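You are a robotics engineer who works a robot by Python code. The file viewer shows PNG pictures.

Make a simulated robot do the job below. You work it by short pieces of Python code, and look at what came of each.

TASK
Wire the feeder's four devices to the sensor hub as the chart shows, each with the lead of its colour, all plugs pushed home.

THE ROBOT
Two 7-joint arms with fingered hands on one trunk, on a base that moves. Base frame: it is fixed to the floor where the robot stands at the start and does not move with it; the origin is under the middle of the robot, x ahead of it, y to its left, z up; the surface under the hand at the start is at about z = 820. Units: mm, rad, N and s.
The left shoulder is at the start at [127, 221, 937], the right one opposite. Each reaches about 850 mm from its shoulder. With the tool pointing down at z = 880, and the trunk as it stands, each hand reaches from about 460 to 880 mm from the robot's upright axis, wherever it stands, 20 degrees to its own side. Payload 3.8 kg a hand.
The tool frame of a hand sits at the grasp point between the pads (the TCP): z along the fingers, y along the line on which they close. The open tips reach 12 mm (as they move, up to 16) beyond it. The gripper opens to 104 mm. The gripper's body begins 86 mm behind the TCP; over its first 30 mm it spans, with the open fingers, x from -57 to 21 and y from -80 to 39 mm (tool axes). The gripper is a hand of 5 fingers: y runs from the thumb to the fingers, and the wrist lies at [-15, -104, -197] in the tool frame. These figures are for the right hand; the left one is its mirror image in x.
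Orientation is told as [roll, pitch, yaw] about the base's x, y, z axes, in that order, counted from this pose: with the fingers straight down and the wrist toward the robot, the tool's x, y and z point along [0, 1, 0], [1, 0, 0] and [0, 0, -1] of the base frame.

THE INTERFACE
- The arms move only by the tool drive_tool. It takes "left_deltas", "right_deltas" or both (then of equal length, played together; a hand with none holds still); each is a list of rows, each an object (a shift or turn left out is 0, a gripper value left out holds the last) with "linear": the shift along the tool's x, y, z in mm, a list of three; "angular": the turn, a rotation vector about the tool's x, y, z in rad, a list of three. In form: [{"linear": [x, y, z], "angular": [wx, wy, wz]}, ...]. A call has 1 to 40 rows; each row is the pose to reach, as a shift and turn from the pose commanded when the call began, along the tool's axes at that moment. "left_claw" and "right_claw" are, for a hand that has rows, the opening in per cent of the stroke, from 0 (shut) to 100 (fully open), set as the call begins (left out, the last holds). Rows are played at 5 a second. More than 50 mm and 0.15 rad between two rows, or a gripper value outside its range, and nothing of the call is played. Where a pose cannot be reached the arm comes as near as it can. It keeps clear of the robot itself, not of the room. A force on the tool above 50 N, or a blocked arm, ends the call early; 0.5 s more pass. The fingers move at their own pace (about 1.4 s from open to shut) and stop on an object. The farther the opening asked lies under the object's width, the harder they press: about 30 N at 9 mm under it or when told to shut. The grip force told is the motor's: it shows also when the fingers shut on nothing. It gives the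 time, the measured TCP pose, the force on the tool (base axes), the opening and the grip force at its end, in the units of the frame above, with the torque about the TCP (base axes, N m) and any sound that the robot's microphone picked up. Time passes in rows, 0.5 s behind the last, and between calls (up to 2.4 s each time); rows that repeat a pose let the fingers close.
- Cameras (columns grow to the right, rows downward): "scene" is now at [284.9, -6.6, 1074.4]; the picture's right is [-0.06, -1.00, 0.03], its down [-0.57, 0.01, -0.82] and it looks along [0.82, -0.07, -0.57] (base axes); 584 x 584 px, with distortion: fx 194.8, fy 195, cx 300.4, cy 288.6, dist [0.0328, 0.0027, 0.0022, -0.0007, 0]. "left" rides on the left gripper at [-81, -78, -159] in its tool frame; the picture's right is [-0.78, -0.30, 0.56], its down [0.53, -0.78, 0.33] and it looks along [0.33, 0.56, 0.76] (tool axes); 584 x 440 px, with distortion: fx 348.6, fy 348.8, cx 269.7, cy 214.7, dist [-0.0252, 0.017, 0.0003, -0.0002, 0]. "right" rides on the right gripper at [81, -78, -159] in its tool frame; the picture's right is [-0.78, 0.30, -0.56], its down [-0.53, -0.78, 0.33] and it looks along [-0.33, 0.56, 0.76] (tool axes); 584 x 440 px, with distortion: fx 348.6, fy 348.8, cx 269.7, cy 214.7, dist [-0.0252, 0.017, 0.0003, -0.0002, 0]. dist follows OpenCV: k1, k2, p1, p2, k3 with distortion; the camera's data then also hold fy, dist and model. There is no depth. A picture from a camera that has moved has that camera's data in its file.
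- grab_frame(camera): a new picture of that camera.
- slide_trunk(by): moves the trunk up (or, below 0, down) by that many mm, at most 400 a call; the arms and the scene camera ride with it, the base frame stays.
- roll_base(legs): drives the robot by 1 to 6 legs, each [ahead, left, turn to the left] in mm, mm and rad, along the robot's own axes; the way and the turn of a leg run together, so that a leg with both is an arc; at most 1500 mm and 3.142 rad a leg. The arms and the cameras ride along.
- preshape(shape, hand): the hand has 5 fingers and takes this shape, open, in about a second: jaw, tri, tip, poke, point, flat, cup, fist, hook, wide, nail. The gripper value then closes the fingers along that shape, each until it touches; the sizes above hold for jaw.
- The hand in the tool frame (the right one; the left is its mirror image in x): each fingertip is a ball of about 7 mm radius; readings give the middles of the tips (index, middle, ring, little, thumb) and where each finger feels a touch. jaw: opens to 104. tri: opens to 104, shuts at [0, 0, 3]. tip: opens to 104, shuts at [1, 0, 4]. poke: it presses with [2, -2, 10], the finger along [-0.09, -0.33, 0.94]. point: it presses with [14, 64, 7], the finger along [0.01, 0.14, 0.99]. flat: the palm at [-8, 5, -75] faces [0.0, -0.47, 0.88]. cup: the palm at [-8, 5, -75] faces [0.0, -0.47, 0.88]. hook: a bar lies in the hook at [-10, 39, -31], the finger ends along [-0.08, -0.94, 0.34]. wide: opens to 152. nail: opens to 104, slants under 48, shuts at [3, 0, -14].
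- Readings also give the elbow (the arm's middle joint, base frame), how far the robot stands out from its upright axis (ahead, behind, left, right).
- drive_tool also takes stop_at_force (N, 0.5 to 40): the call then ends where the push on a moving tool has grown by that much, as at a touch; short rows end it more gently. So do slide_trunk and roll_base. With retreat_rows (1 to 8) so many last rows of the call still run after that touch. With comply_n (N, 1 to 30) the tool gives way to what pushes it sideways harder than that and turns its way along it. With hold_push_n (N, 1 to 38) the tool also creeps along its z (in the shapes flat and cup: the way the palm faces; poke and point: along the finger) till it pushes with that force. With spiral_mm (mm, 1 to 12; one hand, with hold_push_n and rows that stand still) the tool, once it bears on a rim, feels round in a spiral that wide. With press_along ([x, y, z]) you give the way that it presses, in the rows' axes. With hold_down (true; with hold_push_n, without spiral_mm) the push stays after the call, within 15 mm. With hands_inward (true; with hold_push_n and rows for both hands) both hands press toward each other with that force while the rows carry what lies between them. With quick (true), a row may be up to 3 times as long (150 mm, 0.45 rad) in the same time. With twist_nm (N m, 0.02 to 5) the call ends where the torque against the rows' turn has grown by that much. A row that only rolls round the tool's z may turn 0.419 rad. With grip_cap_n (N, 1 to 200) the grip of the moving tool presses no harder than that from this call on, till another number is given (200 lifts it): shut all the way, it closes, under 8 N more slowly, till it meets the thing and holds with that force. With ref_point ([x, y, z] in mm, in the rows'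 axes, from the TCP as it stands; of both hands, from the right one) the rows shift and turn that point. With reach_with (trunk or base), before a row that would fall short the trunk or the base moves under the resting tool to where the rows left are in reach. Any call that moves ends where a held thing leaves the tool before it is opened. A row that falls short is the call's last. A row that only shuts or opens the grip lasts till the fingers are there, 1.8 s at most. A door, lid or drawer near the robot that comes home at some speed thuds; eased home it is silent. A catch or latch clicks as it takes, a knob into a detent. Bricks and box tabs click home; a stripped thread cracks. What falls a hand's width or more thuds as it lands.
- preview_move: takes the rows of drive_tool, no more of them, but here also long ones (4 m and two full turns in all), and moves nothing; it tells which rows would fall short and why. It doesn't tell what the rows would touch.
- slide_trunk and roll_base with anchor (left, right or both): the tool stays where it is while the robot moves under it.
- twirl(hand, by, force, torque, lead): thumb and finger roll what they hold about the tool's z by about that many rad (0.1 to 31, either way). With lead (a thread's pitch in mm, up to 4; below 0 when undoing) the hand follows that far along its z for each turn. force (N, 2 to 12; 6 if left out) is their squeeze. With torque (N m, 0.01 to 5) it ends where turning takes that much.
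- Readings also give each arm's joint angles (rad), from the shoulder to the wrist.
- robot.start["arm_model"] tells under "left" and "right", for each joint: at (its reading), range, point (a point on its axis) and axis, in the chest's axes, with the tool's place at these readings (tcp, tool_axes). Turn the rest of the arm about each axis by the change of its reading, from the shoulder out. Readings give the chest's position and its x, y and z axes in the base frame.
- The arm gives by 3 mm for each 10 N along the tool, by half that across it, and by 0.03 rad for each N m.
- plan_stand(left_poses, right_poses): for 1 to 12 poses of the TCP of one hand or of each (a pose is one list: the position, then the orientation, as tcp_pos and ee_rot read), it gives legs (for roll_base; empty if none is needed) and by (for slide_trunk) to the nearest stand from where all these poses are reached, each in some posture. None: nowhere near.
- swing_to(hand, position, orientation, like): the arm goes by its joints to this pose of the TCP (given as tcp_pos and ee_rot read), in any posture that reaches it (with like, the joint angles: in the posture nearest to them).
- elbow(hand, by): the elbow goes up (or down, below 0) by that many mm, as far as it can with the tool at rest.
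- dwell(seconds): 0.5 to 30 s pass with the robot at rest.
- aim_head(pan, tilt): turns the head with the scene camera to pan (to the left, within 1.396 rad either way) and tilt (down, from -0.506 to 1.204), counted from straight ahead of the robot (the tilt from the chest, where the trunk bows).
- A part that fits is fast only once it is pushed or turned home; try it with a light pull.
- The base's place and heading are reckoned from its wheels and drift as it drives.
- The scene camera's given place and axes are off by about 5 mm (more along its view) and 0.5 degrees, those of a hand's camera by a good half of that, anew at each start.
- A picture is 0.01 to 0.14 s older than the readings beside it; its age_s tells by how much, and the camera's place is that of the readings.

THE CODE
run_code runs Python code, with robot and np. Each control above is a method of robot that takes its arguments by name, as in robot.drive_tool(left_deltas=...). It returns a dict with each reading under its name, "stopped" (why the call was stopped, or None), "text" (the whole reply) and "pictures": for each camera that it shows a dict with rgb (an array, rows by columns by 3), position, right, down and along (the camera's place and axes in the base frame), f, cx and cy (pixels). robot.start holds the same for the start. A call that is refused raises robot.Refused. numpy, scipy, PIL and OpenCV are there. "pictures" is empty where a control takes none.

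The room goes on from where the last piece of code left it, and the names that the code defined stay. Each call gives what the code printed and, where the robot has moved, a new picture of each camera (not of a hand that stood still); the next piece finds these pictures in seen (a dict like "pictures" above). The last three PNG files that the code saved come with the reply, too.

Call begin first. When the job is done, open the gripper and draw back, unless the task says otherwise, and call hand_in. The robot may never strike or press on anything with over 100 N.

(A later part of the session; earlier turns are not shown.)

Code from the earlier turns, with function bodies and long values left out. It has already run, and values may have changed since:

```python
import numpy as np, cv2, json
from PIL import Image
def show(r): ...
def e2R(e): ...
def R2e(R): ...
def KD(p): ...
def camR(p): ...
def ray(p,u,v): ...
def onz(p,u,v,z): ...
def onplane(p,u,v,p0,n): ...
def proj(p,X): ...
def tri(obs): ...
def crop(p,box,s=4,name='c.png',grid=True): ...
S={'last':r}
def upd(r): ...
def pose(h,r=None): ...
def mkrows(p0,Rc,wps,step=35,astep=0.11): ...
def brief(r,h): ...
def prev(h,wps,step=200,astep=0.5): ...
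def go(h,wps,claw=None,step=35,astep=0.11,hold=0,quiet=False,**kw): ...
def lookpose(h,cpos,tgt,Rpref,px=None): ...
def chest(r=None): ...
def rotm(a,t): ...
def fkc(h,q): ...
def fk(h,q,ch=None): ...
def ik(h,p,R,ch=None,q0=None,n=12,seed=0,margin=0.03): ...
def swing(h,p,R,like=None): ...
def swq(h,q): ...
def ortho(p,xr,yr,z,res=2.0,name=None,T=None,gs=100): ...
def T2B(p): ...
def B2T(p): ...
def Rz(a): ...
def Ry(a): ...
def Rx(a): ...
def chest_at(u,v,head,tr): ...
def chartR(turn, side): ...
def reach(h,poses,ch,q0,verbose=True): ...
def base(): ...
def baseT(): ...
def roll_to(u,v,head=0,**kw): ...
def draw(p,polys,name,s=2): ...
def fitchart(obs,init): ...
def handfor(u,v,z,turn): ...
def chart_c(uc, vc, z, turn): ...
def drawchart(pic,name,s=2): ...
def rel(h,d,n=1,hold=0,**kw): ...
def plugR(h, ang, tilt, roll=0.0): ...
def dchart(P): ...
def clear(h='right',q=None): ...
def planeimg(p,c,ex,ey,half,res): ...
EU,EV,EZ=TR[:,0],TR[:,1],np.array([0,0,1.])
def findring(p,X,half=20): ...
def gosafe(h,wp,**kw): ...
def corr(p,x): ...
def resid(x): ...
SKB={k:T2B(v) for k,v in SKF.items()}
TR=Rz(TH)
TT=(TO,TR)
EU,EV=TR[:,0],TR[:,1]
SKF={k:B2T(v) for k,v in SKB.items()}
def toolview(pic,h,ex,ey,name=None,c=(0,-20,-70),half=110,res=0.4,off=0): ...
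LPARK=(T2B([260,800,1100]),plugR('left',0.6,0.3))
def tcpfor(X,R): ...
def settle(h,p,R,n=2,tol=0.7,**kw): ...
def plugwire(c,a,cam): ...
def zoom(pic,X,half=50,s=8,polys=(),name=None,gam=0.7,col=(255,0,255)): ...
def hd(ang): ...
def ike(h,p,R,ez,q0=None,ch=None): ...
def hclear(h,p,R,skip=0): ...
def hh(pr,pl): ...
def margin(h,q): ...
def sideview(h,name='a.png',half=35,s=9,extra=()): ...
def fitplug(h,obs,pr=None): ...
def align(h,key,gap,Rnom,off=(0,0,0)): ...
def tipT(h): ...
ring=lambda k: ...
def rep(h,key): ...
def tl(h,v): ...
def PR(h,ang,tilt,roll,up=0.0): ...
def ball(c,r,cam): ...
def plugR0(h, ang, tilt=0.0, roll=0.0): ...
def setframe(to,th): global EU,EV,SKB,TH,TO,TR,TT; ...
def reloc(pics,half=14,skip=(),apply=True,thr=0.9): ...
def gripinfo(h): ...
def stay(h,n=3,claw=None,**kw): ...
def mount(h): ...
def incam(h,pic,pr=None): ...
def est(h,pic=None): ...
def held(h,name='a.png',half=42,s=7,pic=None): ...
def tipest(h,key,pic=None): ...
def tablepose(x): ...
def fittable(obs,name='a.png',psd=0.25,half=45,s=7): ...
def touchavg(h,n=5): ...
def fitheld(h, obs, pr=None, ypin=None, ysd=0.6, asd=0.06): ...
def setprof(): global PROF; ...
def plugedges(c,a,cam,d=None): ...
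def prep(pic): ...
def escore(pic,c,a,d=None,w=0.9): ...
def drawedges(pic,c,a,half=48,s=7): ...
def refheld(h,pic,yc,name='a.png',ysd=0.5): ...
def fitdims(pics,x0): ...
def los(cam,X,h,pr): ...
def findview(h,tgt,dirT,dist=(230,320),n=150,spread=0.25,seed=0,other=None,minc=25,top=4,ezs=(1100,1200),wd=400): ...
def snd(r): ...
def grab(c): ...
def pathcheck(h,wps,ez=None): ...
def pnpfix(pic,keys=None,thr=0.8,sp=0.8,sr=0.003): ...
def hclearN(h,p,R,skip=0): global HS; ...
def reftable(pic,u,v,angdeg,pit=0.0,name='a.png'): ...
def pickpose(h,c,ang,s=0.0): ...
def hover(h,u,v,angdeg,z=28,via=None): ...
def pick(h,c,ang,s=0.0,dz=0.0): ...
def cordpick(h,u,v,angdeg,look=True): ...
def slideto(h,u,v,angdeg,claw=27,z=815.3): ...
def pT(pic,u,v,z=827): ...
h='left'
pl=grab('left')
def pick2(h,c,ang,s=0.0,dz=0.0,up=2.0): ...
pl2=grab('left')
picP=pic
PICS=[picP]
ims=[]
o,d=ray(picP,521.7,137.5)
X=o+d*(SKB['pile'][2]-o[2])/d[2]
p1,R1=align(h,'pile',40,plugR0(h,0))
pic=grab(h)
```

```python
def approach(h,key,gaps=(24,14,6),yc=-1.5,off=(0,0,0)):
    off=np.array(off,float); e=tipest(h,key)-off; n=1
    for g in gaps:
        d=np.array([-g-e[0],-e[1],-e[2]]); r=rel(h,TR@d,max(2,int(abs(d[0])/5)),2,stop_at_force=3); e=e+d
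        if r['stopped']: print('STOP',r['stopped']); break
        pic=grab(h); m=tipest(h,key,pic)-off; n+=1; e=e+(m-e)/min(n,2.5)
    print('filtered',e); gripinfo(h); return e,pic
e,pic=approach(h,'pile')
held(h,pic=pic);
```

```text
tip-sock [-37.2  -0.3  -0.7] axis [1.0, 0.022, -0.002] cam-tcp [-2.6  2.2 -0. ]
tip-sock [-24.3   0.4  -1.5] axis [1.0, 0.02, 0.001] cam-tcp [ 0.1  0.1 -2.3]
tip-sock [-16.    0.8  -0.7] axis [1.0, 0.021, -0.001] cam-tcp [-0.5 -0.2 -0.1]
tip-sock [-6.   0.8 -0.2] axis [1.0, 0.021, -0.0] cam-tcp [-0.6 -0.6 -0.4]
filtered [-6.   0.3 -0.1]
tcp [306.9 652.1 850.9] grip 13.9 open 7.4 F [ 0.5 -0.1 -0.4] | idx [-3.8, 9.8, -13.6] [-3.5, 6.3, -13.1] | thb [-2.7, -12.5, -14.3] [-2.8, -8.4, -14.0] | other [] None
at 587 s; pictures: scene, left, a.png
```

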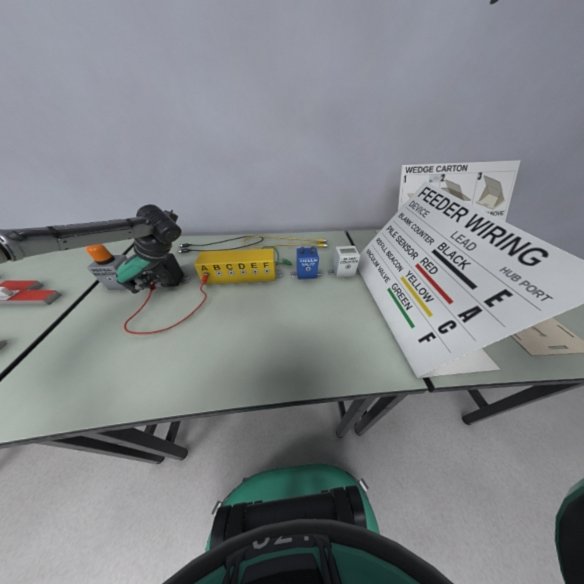

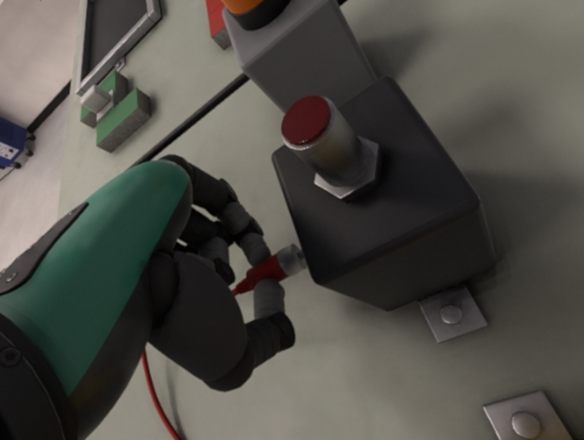

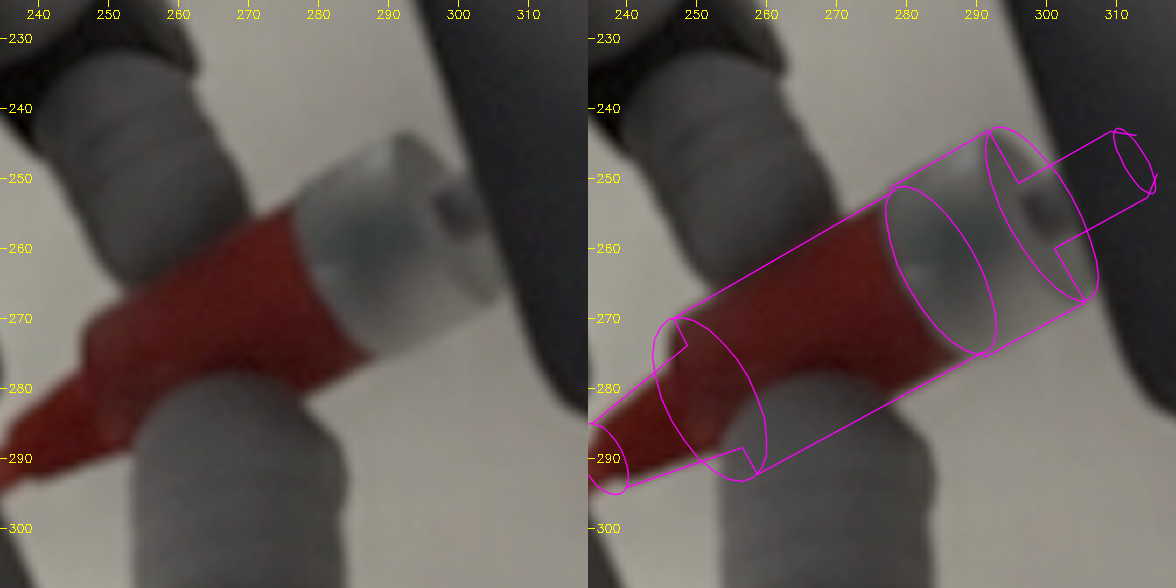

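```python
key='pile'
r=rel(h,TR@np.array([12,-0.4,0.1]),10,0,stop_at_force=2.5); gripinfo(h); print(snd(r)); tipest(h,key)
r=stay(h,8,hold_push_n=5,press_along=tl(h,EU)); gripinfo(h); print(snd(r)); pic=grab(h); tipest(h,key,pic); held(h,pic=pic);
```

```text
tcp [318.1 650.6 850.9] grip 14.0 open 7.5 F [-0.7 -0.   0.1] | idx [-3.8, 9.8, -13.6] [-3.0, 5.1, -13.1] | thb [-1.8, -13.9, -14.6] [-2.0, -8.0, -13.8] | other [] stopped in row 10 (left hand): the force on the tool changed by as muc
["stopped in row 10 (left hand): the force on the tool changed by as much as was asked; the commanded pose now lies on the row's line, as far along as the tool got"]
tip-sock [ 5.3 -0.4  0.5] axis [1.0, 0.02, 0.001] cam-tcp [-0.4 -0.   0.8]
tcp [321.4 650.6 851.2] grip 13.9 open 7.5 F [-3.2 -0.1  0.5] | idx [-3.8, 9.8, -13.6] [-2.7, 4.5, -11.9] | thb [-1.8, -13.9, -14.6] [-1.8, -8.3, -14.1] | other [] None
[]
tip-sock [ 7.8 -0.3  0.1] axis [1.0, 0.02, 0.001] cam-tcp [-1.9  0.3 -0.5]
at 592 s; pictures: scene, left, a.png
```

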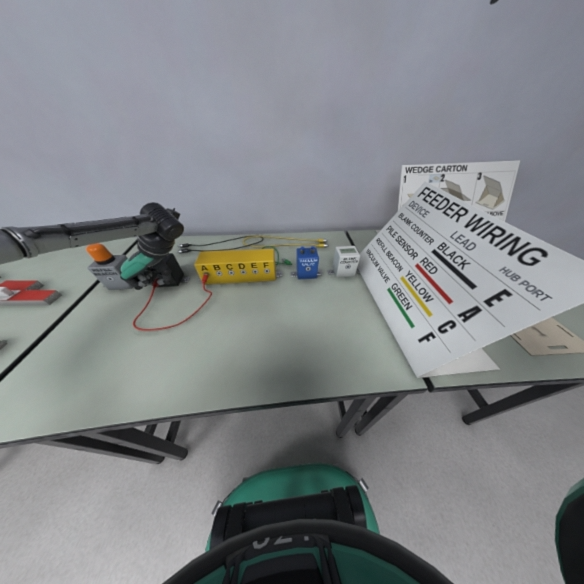

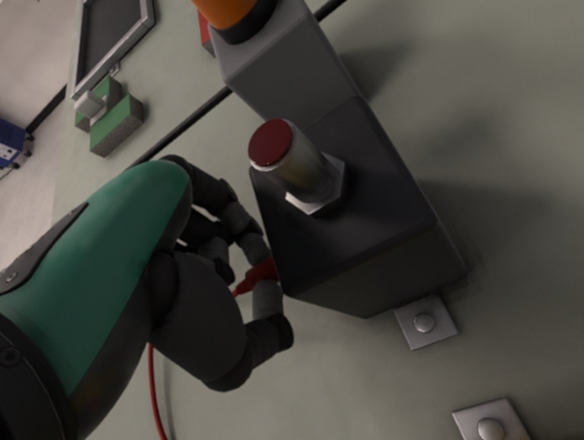

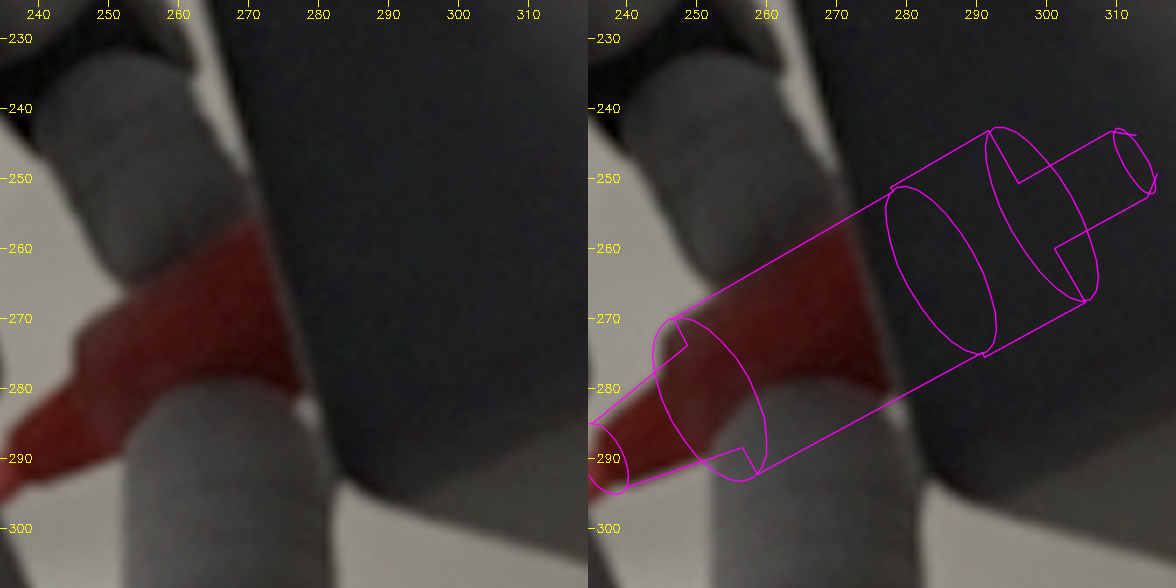

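```python
def pushhome(h,key,Fs=(8,10,13)):
    for F in Fs:
        r=stay(h,10,hold_push_n=F,press_along=tl(h,EU)); gripinfo(h); s=snd(r); print(F,s); tipest(h,key)
        if any('snap' in l or 'click' in l for l in s): return True
    return False
ok=pushhome(h,key); print(ok); held(h);
```

```text
tcp [321.4 650.5 850.6] grip 13.8 open 7.4 F [-5.8  0.3  0.1] | idx [-3.1, 10.2, -14.0] [-3.2, 6.1, -13.3] | thb [-1.8, -13.9, -14.6] [-2.1, -8.2, -14.2] | other [] None
8 []
tip-sock [ 8.2 -0.7 -0.2] axis [1.0, 0.021, 0.004] cam-tcp [-1.2 -0.5 -0.2]
tcp [321.8 651.2 851.8] grip 14.0 open 7.1 F [-9.   0.   0.2] | idx [-3.1, 10.2, -14.0] [-3.1, 5.7, -12.3] | thb [-1.8, -13.9, -14.6] [-1.6, -7.7, -14.3] | other [] None
10 []
tip-sock [ 9.4 -0.2  1.1] axis [1.0, 0.022, 0.002] cam-tcp [ 0.3 -0.9  0.1]
tcp [325.9 650.3 853.1] grip 14.5 open 7.1 F [-10.3   0.1   0.5] | idx [-3.0, 10.0, -12.9] [-3.4, 6.5, -13.4] | thb [-1.8, -13.9, -14.6] [-1.7, -8.0, -13.9] | other [] None
13 ['heard: snap']
tip-sock [12.7 -0.4  1.2] axis [1.0, 0.021, 0.001] cam-tcp [-1.2  0.5 -2. ]
True
at 599 s; pictures: scene, left, a.png
```

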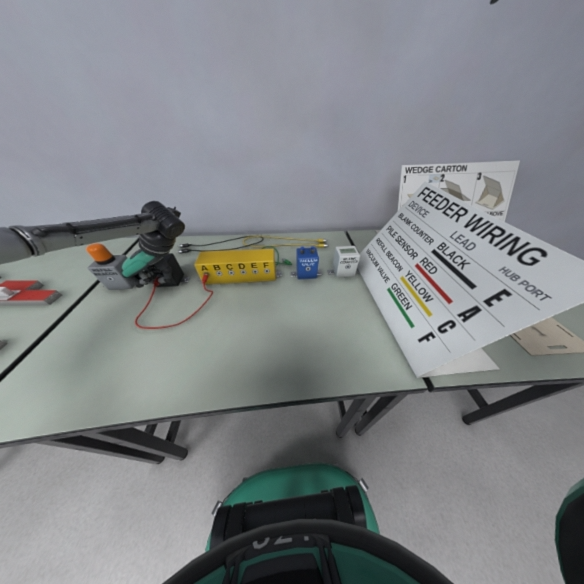

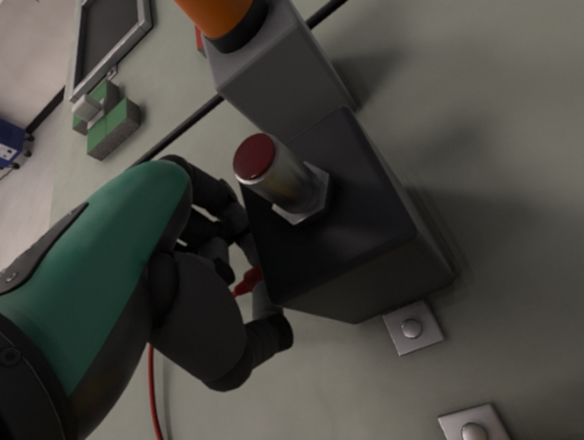

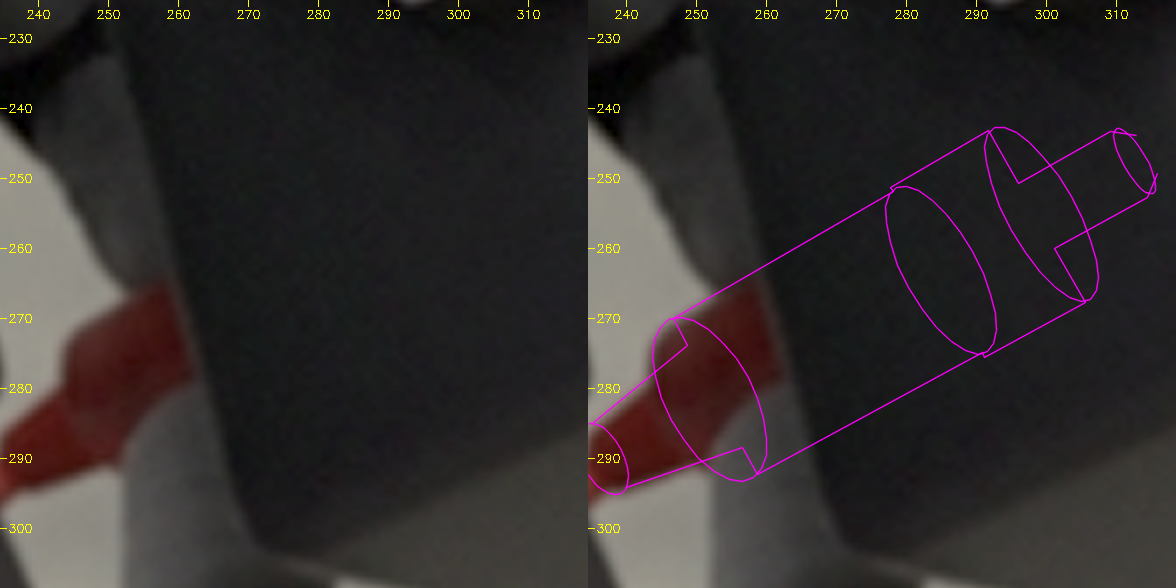

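```python
def finish(h,key,up=None):
    r=stay(h,8,hold_push_n=15,press_along=tl(h,EU)); gripinfo(h); print(snd(r)); tipest(h,key)
    for i in range(3):
        r=upd(robot.dwell(seconds=0.5)); F=np.array(r.get(h+'_mean force',r[h+'_wrist_force']))@TR
        if F[0]>-2: break
        rel(h,EU*F[0]*0.14,1,2)
    gripinfo(h)
    r=stay(h,6,claw=26); gripinfo(h)
    up=EZ if up is None else up
    r=rel(h,up*38-EU*4,6,0,stop_at_force=4); gripinfo(h); print(snd(r))
finish(h,key)
r=gosafe(h,[(T2B([285,650,930]),plugR0(h,-0.1)),(T2B([215,640,905]),plugR0(h,-0.65))],step=20,hold=1)
pic=grab(h)
def seated(pic,k,half=45,s=7):
    c=SKB[k]-EU*19.5; return np.hstack([zoom(pic,c+EU*4,half,s),zoom(pic,c+EU*4,half,s,plugwire(c,EU,pic['position'])+ring(k))])
Image.fromarray(seated(pic,'pile')).save('a.png')
```

```text
tcp [328.7 651.6 851.9] grip 13.4 open 7.1 F [-12.1   0.    1.4] | idx [-3.0, 10.0, -12.9] [-3.2, 6.6, -12.6] | thb [-1.8, -13.9, -14.6] [-1.5, -8.2, -13.3] | other [] None
[]
tip-sock [16.2  0.7  0.9] axis [1.0, 0.022, 0.003] cam-tcp [ 0.1  0.2 -0.5]
tcp [328.5 650.5 851.8] grip 13.7 open 7.1 F [-5.   0.4  2.1] | idx [-3.0, 10.0, -12.9] [-2.2, 5.8, -11.8] | thb [-3.0, -12.3, -15.5] [-3.6, -7.5, -14.1] | other [] None
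tcp [329.2 650.4 851.5] grip 0.0 open 27.9 F [-0.8 -0.2  0.1] | idx [-2.5, 20.4, -14.3] None | thb [-2.5, -21.6, -14.6] None | other [] None
tcp [325.5 650.7 889.7] grip 0.0 open 27.9 F [ 0.6  0.4 -0.1] | idx [-2.5, 20.4, -14.3] None | thb [-2.5, -21.6, -14.6] None | other [] None
[]
left [214.3 639.6 904.6] F [0.5, -0.2, -0.1] open 28.1 None [2.025, 1.21, -1.941, 2.066, 0.969, -1.573, 1.805] [ -99.9  785.9 1144.6]
at 611 s; pictures: scene, left, a.png
```

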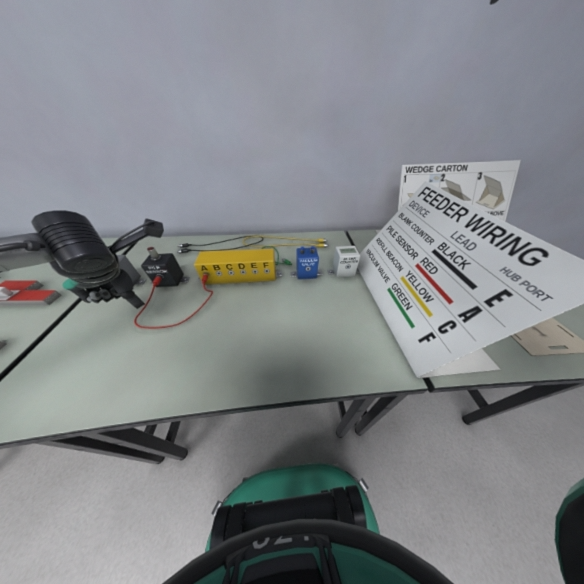

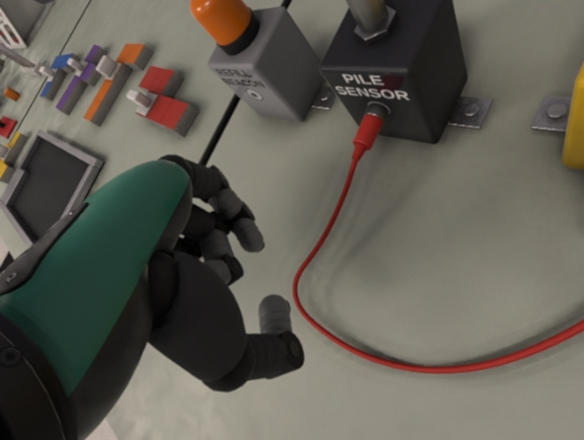

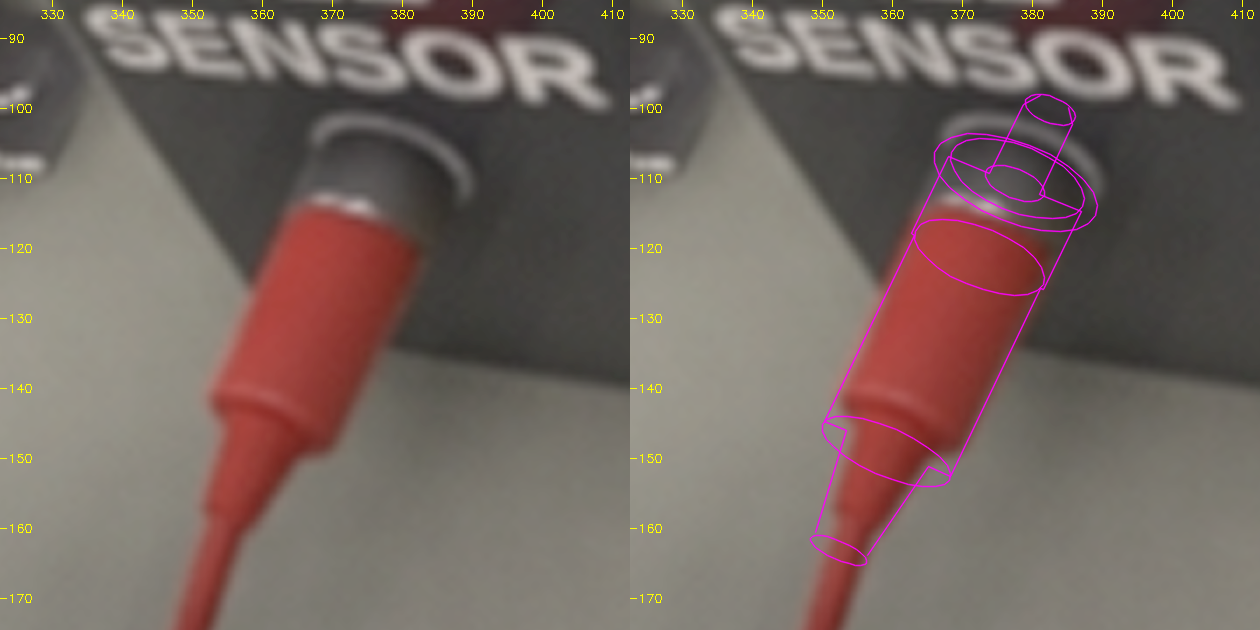

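```python
print(B2T(LPARK[0]),baseT())
r=gosafe('left',[(T2B([190,700,1050]),plugR0('left',-0.9))],step=30)
for bu,bv in [(-290,305),(-235,440),(-180,425)]:
  for tr in (60,140):
    ch=chest_at(bu,bv,0,tr); print('base',bu,bv,tr)
    ps_=[pickpose('right',T2B([520,310,827]),np.radians(30)),pickpose('right',T2B([545,345,827]),np.radians(90)),pickpose('right',T2B([600,368,827]),np.radians(90))]
    reach('right',ps_,ch,np.array(S['last']['right_joint angles']))
```

```text
[ 262.9  799.2 1100. ] [-287.5  304.3   -0. ]
left [ 190.   700.7 1051. ] F [-0.8, 0.8, 1.0] open 28.1 None [2.225, 1.456, -1.686, 2.056, 1.173, -1.648, 1.183] [-169.8  808.6 1145.4]
base -290 305 60
   [517.8 308.7 813.2] None
   [545.  342.5 813.2] None
   [600.  365.5 813.2] None
base -290 305 140
   [517.8 308.7 813.2] None
   [545.  342.5 813.2] None
   [600.  365.5 813.2] None
base -235 440 60
   [517.8 308.7 813.2] ([1.87, -0.01, -1.5, 0.52, 0.86, -1.59, 1.57], array([ 154.7,  251.4, 1007.2]))
   [545.  342.5 813.2] ([1.76, 0.25, -1.27, 0.87, 0.93, -1.15, 0.64], array([151.3, 173.1, 980.4]))
   [600.  365.5 813.2] None
base -235 440 140
   [517.8 308.7 813.2] None
   [545.  342.5 813.2] None
   [600.  365.5 813.2] None
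base -180 425 60
   [517.8 308.7 813.2] ([2.01, 0.21, -1.78, 1.05, 1.14, -1.66, 1.87], array([ 208.5,  172.4, 1038.4]))
   [545.  342.5 813.2] ([1.76, 0.42, -1.36, 1.26, 0.92, -1.24, 0.87], array([194.5, 110.9, 979.3]))
   [600.  365.5 813.2] ([1.78, 0.15, -1.3, 0.78, 0.92, -1.14, 0.67], array([210. , 188.4, 985.9]))
base -180 425 140
   [517.8 308.7 813.2] ([1.59, 0.02, -1.59, 0.63, 0.84, -1.51, 1.73], array([ 171.5,  227.5, 1060.1]))
   [545.  342.5 813.2] ([1.43, 0.26, -1.25, 0.94, 0.76, -1.06, 0.75], array([ 160. ,  155.8, 1024.4]))
   [600.  365.5 813.2] None
at 613 s; pictures: scene, left
```

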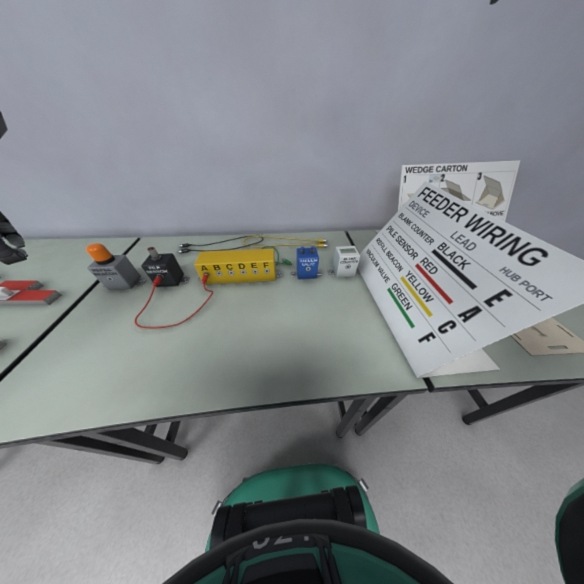

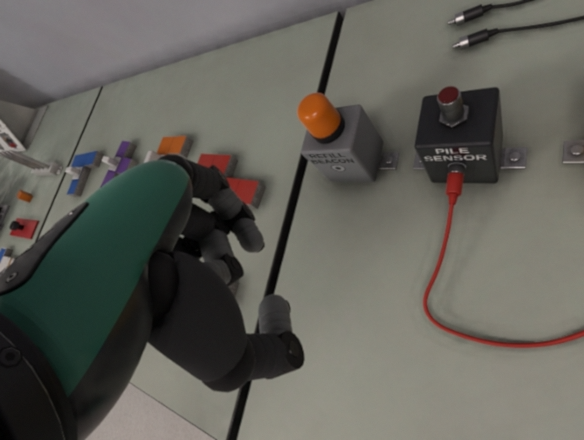

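```python
r=roll_to(-288,425); r=roll_to(-182,425)
upd(robot.aim_head(pan=0,tilt=1.1)); ps=grab('scene')
Image.fromarray(ps['rgb']).resize((1168,1168),Image.BICUBIC).save('b.png')
print(B2T(ps['position']),clear(),S['last']['trunk travel left (down, up)'],B2T(S['last']['chest position']))
```

```text
base [-286.5  424.5    0. ] 0.01 None [551.0, 326.0, 574.0, 523.0]
base [-180.5  417.3    0. ] 0.004 None [551.0, 389.0, 574.0, 523.0]
[ -51.1  419.3 1220.1] {'elbow': [-17.0, -38.0, 1258.0], 'ce': 128, 'cf': 161, 'cw': 423} [-201.0, 256.0] [-163.4  418.8 1126.5]
at 618 s; pictures: scene, right, left, b.png
```

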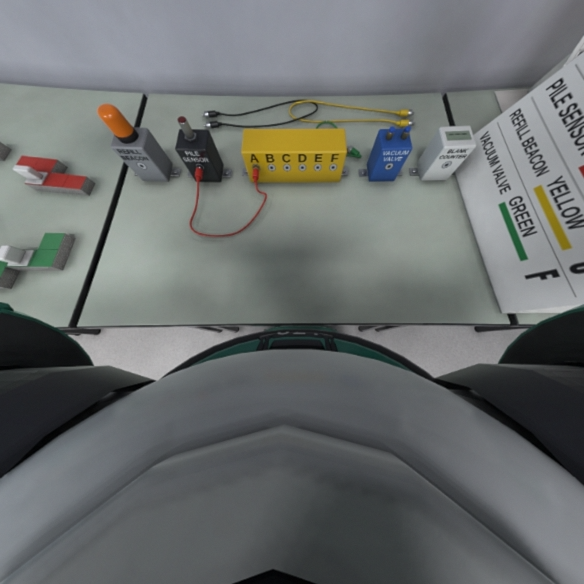

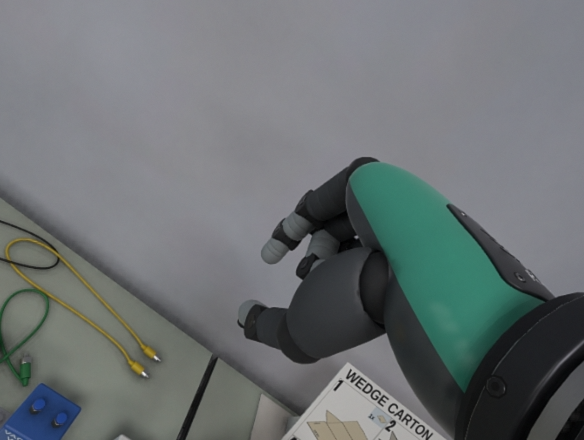

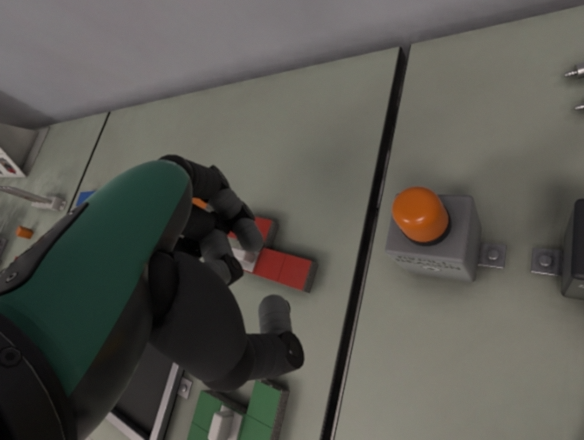

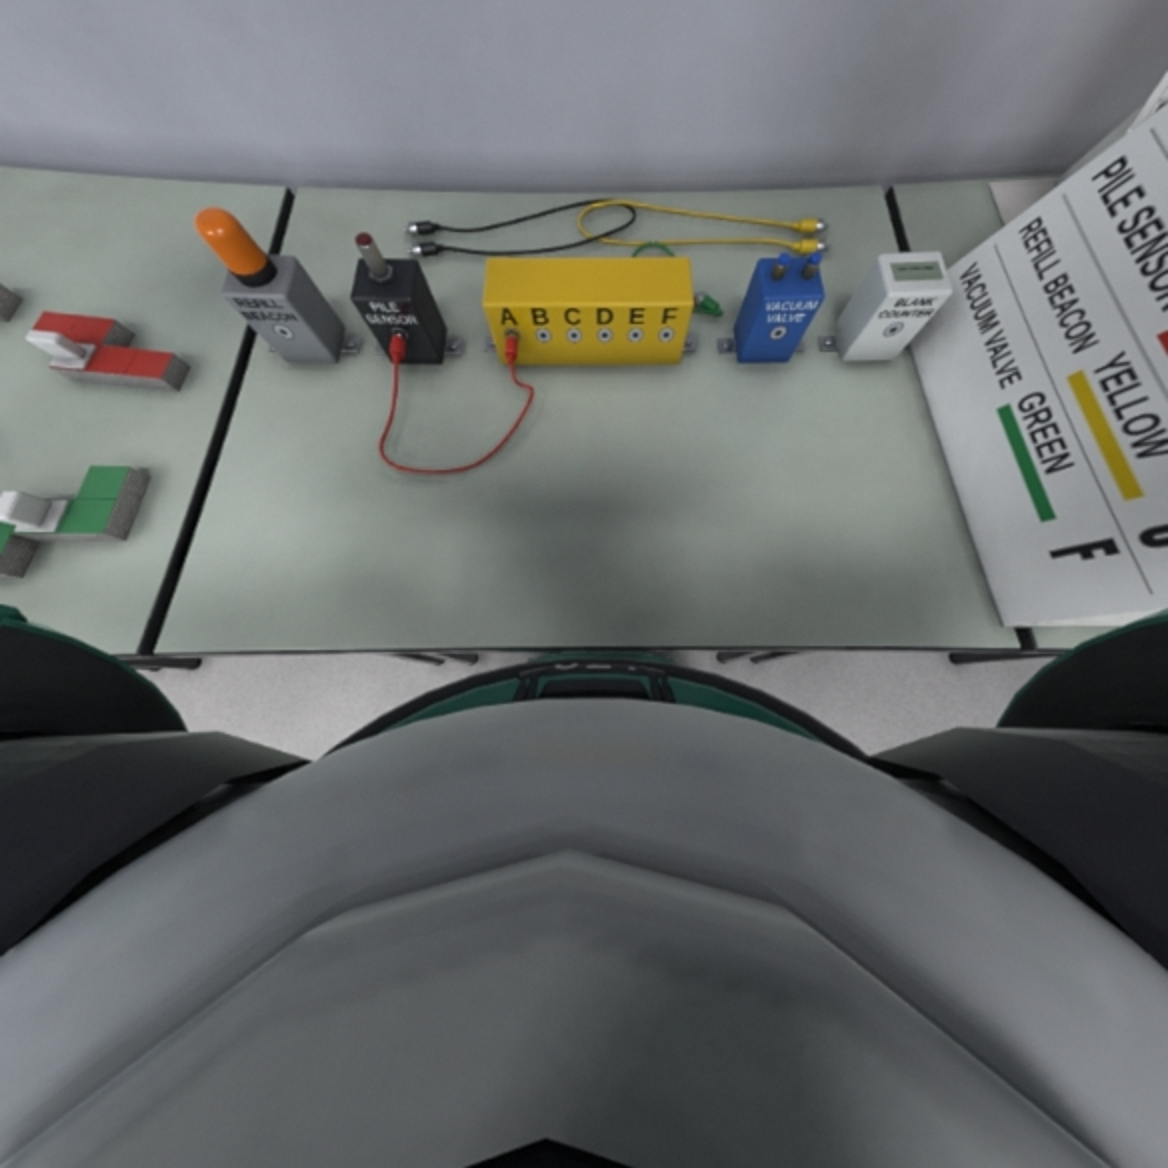

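```python
upd(robot.aim_head(pan=0,tilt=0.8))
upd(robot.preshape(shape='nail',hand='right')); h='right'
wps=[(T2B([260,270,1150]),plugR0(h,1.3)),(T2B([190,330,980]),plugR0(h,1.2))]
pathcheck(h,wps); r=gosafe(h,wps,step=30,claw=24,hold=2)
pA=grab(h); reloc([pA],skip=('A','pile'),thr=0.85)
wps=[(T2B([300,380,1040]),plugR0(h,1.4)),(T2B([440,400,1000]),plugR0(h,1.5))]
pathcheck(h,wps); r=gosafe(h,wps,step=30,hold=2)
pB=grab(h); ortho(pB,(400,670),(180,520),822,res=0.4,name='a.png',T=TT,gs=50);
```

```text
{'ik': np.float64(-0.0)} [2.38, 0.68, -1.88, 2.44, 1.4, -1.58, 2.08]
right [189.1 328.3 980.2] F [0.3, -0.4, -0.4] open 25.0 None [2.356, 0.7, -1.868, 2.45, 1.384, -1.599, 2.068] {'elbow': [76.0, 32.0, 1254.0], 'ce': 166, 'cf': 199, 'cw': 424}
reloc ['F', 'E', 'D', 'C', 'B', 'vac'] [ 1.5 -1. ] -0.0008 rms 0.27
{'ik': np.float64(-0.0)} [2.27, 0.28, -2.06, 1.44, 1.5, -1.07, 1.26]
right [ 441.7  400.5 1000. ] F [0.1, -0.5, -0.7] open 25.0 None [2.114, 0.34, -1.847, 1.435, 1.325, -1.222, 1.241] {'elbow': [143.0, 129.0, 1216.0], 'ce': 224, 'cf': 257, 'cw': 471}
at 628 s; pictures: scene, right, a.png
```

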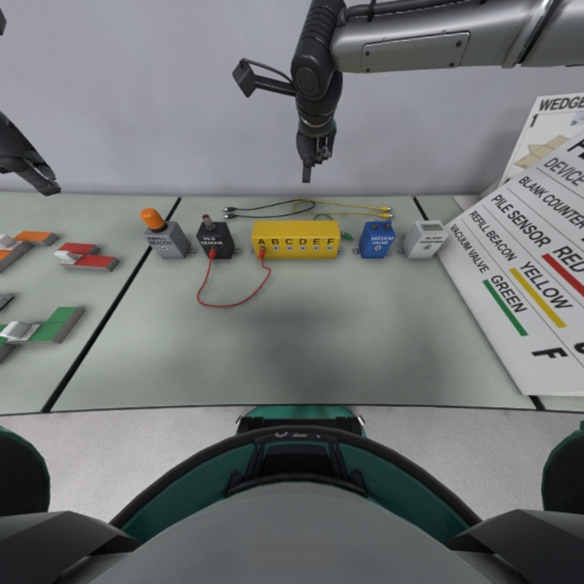

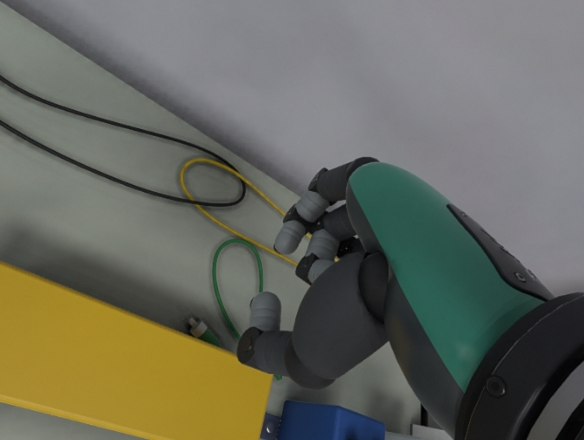

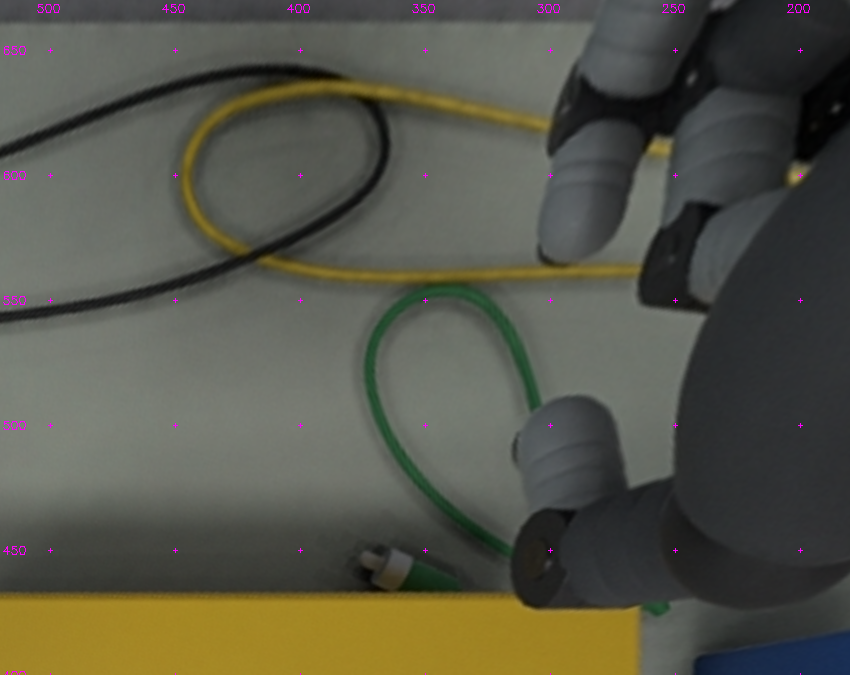

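```python
p,R=pickpose(h,T2B([528,371,827]),np.radians(165))
wps=[(T2B([500,375,980]),R),(p+[0,0,45],R)]
pathcheck(h,wps+[(p,R)]); prev(h,wps+[(p,R)]); print(hclearN(h,p,R,2))
```

```text
{'hub': 53, 'table': -8, 'ik': np.float64(-0.141), 'wall': 76, 'vacf': 75} [1.63, -0.02, -2.23, 0.21, 2.85, -0.99, -1.37]
right hand would fall short: row 4, 5 (row 4: the arm is stretched; short by 103.0 mm and 0.0 rad; the last pose is in reach with the trunk moved by -200.0 mm; with reach_with the robot looks for a place from which the rows are in reach)
right fingertips at the last pose, as now bent (base frame): [[963.0, 139.0, 827.0], [970.0, 114.0, 859.0], [986.0, 108.0, 867.0], [998.0, 106.0, 873.0], [957.0, 100.0, 827.0]]
{'table': (0, 2), 'hub': (53, 23), 'vacf': (75, 23)}
at 628 s; pictures: scene
```

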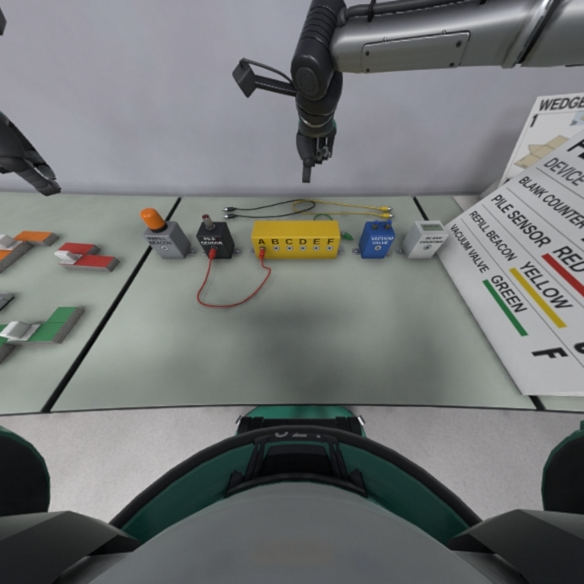

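```python
best=[]
for an in (-2.2,-2.6,-3.0):
  for cam in ([20,790,1080],[0,740,1120],[60,800,1050]):
    p,R=lookpose('left',T2B(cam),T2B([-50,420,830]),plugR0('left',an),px=(430,130))
    q,e=ike('left',p,R,1150); print(an,cam,B2T(p),round(e,3),q.round(2).tolist(),round(margin('left',q),2),hclear('left',p,R))
    best.append((p,R))
```

```text
-2.2 [20, 790, 1080] [ 56.8 695.9 912. ] 0.0 [1.44, 2.01, -1.56, 2.27, 2.49, -1.2, -0.9] 0.25 {'table': (78, 1), 'puzzle': (140, 19), 'beacon': (206, 12)}
-2.2 [0, 740, 1120] [ 42.9 672.2 941.1] 0.0 [1.52, 2.1, -1.46, 2.46, 2.36, -1.18, -0.64] 0.05 {'table': (109, 1), 'puzzle': (204, 17), 'pile': (229, 12)}
-2.2 [60, 800, 1050] [ 79.6 693.1 886.8] 0.0 [1.14, 1.82, -1.38, 2.11, 2.59, -1.19, -1.01] 0.27 {'table': (53, 1), 'puzzle': (102, 19), 'pile': (175, 12)}
-2.6 [20, 790, 1080] [ 79.6 680.1 929. ] 0.0 [1.41, 1.96, -1.47, 2.27, 2.56, -1.17, -1.15] 0.24 {'table': (93, 1), 'puzzle': (161, 19), 'pile': (202, 12)}
-2.6 [0, 740, 1120] [ 66.9 654.1 956.9] 0.0 [1.5, 2.02, -1.36, 2.46, 2.43, -1.14, -0.88] 0.05 {'table': (122, 1), 'puzzle': (227, 19), 'pile': (229, 12)}
-2.6 [60, 800, 1050] [102.2 677.1 903.2] 0.0 [1.06, 1.79, -1.24, 2.11, 2.65, -1.18, -1.25] 0.21 {'table': (66, 1), 'puzzle': (124, 19), 'pile': (165, 12)}
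-3.0 [20, 790, 1080] [ 94.1 662.8 950.4] 0.0 [1.41, 1.93, -1.39, 2.3, 2.62, -1.17, -1.37] 0.22 {'table': (112, 1), 'puzzle': (185, 19), 'pile': (213, 11)}
-3.0 [0, 740, 1120] [ 81.9 633.3 977.3] 0.0 [1.49, 1.96, -1.27, 2.47, 2.5, -1.12, -1.1] 0.04 {'table': (141, 1), 'pile': (238, 11), 'pilet': (242, 11)}
-3.0 [60, 800, 1050] [116.7 660.7 924.2] 0.0 [1.04, 1.77, -1.15, 2.13, 2.7, -1.18, -1.48] 0.16 {'table': (85, 1), 'puzzle': (148, 19), 'dome': (174, 19)}
at 628 s; pictures: none, as the robot has not moved
```

```python
p,R=lookpose('left',T2B([20,790,1130]),T2B([-50,420,850]),plugR0('left',-2.3),px=(430,150))
pathcheck('left',[(p,R)]); r=gosafe('left',[(p,R)],step=30,hold=1)
pc=grab('left'); draw(pc,[np.array([T2B([0,v,820]) for v in range(200,800,50)])],'a.png',2); print(B2T(pc['position']))
```

```text
{'ik': np.float64(-0.0)} [1.53, 2.04, -1.45, 2.29, 2.54, -1.29, -0.82]
left [ 62.  693.7 964.5] F [-0.2, -0.3, -0.5] open 28.1 None [2.299, 2.108, -2.005, 2.295, 2.304, -1.511, -0.56] [-228.1  907.4 1041.5]
[  15.7  788.1 1131.4]
at 631 s; pictures: scene, left, a.png
```

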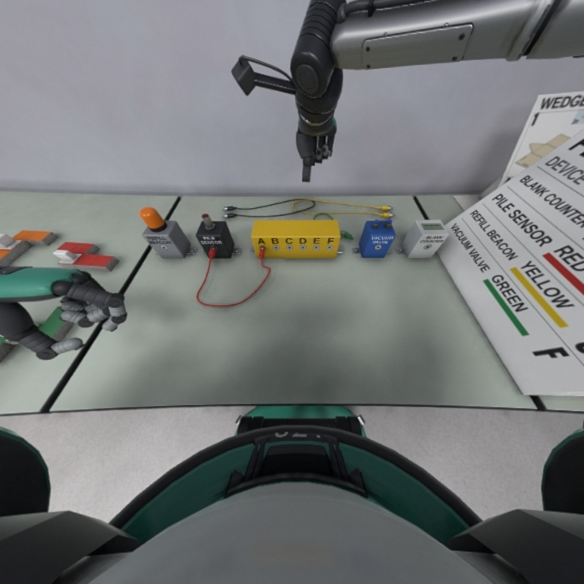

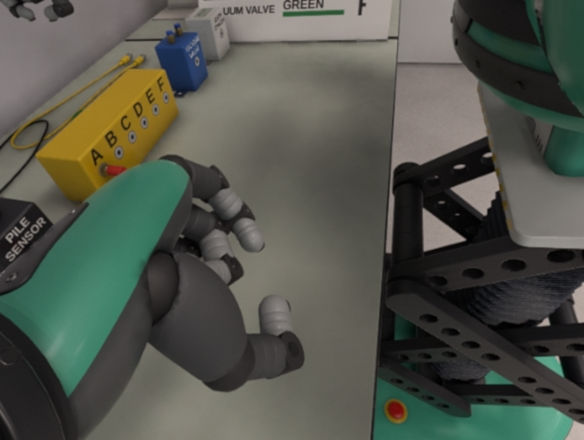

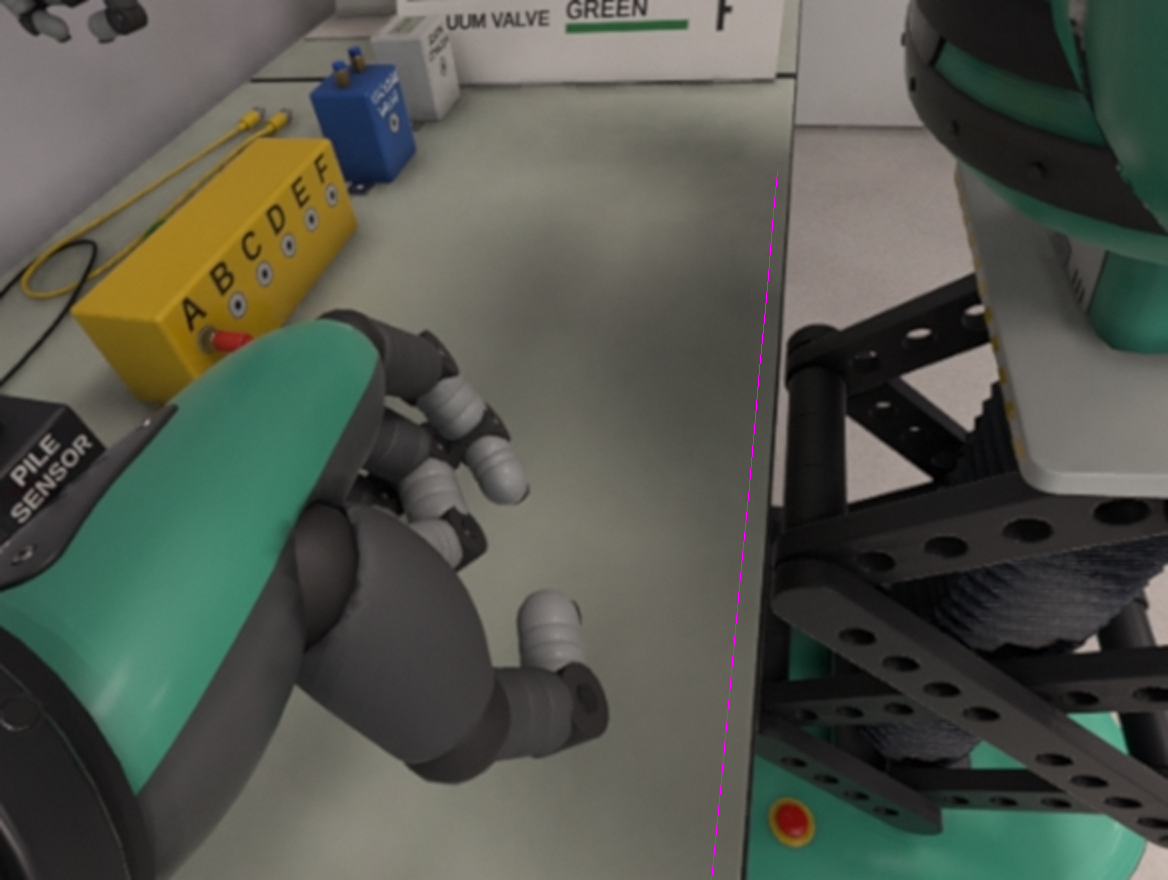

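```python
p,R=lookpose('left',T2B([-90,850,1100]),T2B([-50,480,750]),plugR0('left',-2.3),px=(430,190))
pathcheck('left',[(p,R)]); print(B2T(p)); r=gosafe('left',[(p,R)],step=30,hold=1)
pd_=grab('left'); draw(pd_,[np.array([T2B([0,v,820]) for v in range(200,800,50)])],'a.png',2); print(B2T(pd_['position']))
```

```text
{'ik': np.float64(-0.0)} [2.07, 2.54, -1.77, 2.29, 2.32, -1.61, -0.9]
[ -3.7 766.9 944.8]
left [ -2.3 768.5 942.7] F [0.0, 0.2, 0.3] open 28.1 None [2.105, 2.538, -1.794, 2.285, 2.3, -1.627, -0.894] [-332.3  829.5 1038.7]
[ -91.2  851.7 1099.2]
at 633 s; pictures: scene, left, a.png
```

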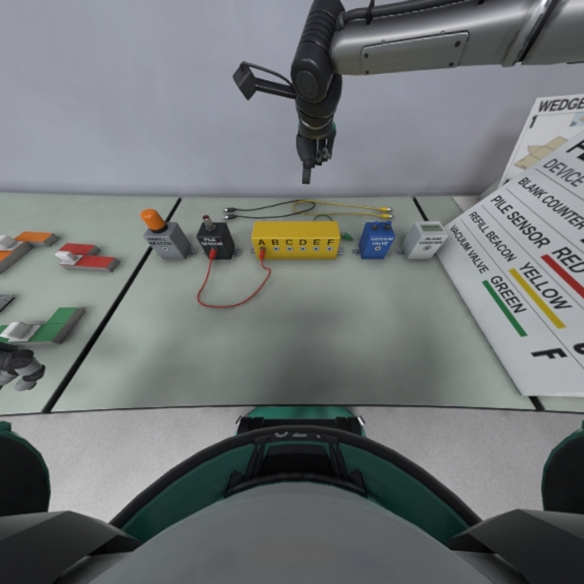

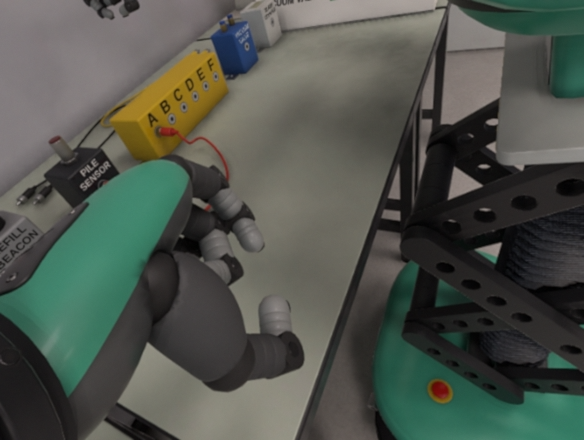

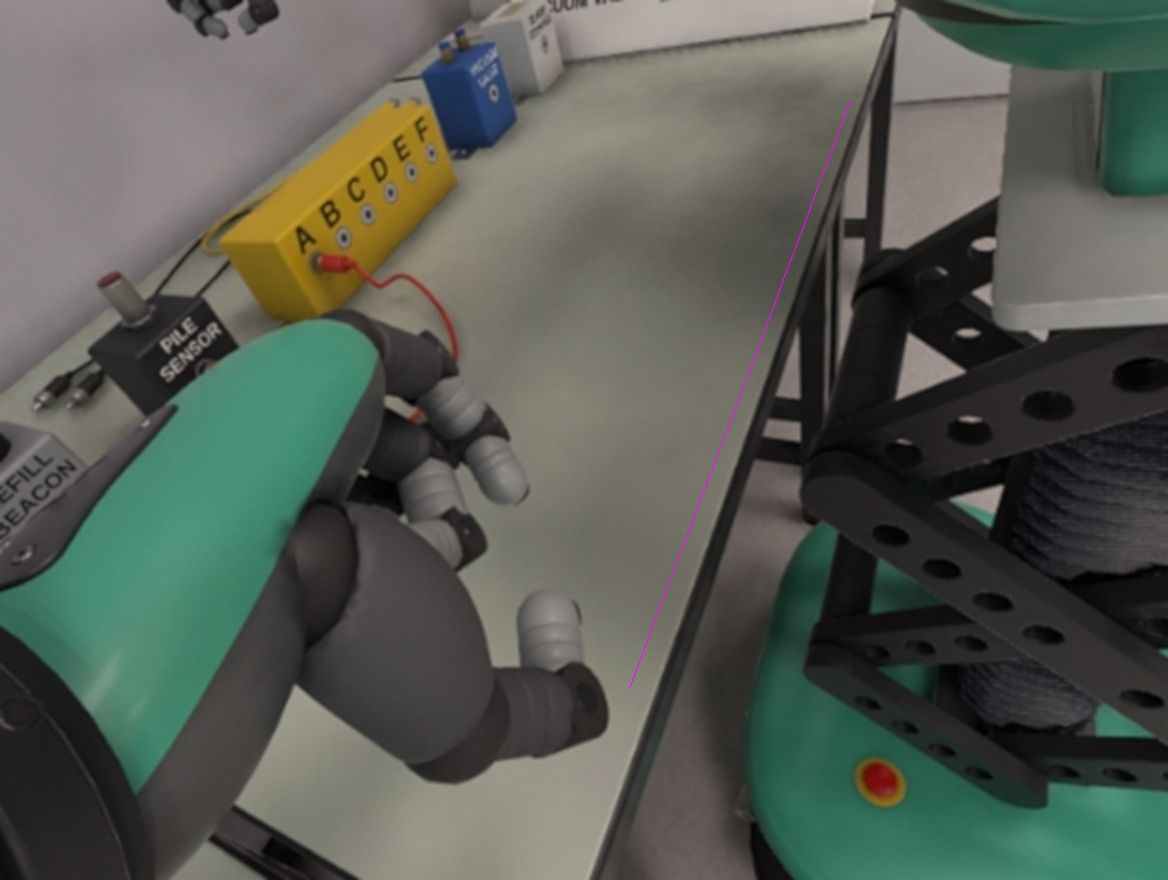

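```python
for nm,a,b in [('joint',(800,590),(830,487)),('hole1',(857,636),(890,535)),('plat',(1035,480),(1000,310)),('low joint',(770,735),(822,665))]:
    X,e=tri([(pc,a[0]/2,a[1]/2),(pd_,b[0]/2,b[1]/2)]); print(nm,B2T(X),e)
print(pT(pc,760/2,570/2,820),pT(pd_,700/2,560/2,820))
o,d=ray(pc,905/2,60/2); print('belly',B2T(o+d*((425-B2T(o)[1])/(d@EV))))
```

```text
joint [-43.9 535.9 707.4] [0.6, 0.6]
hole1 [-83.7 548.7 683.8] [0.5, 0.5]
plat [-113.7  565.2  880. ] [1.5, 1.5]
low joint [-49.1 567.  517.5] [4.1, 4.1]
[ -9.3 595.  820. ] [-10.2 682.4 820. ]
belly [-42.8 425.  994.3]
at 633 s; pictures: none, as the robot has not moved
```

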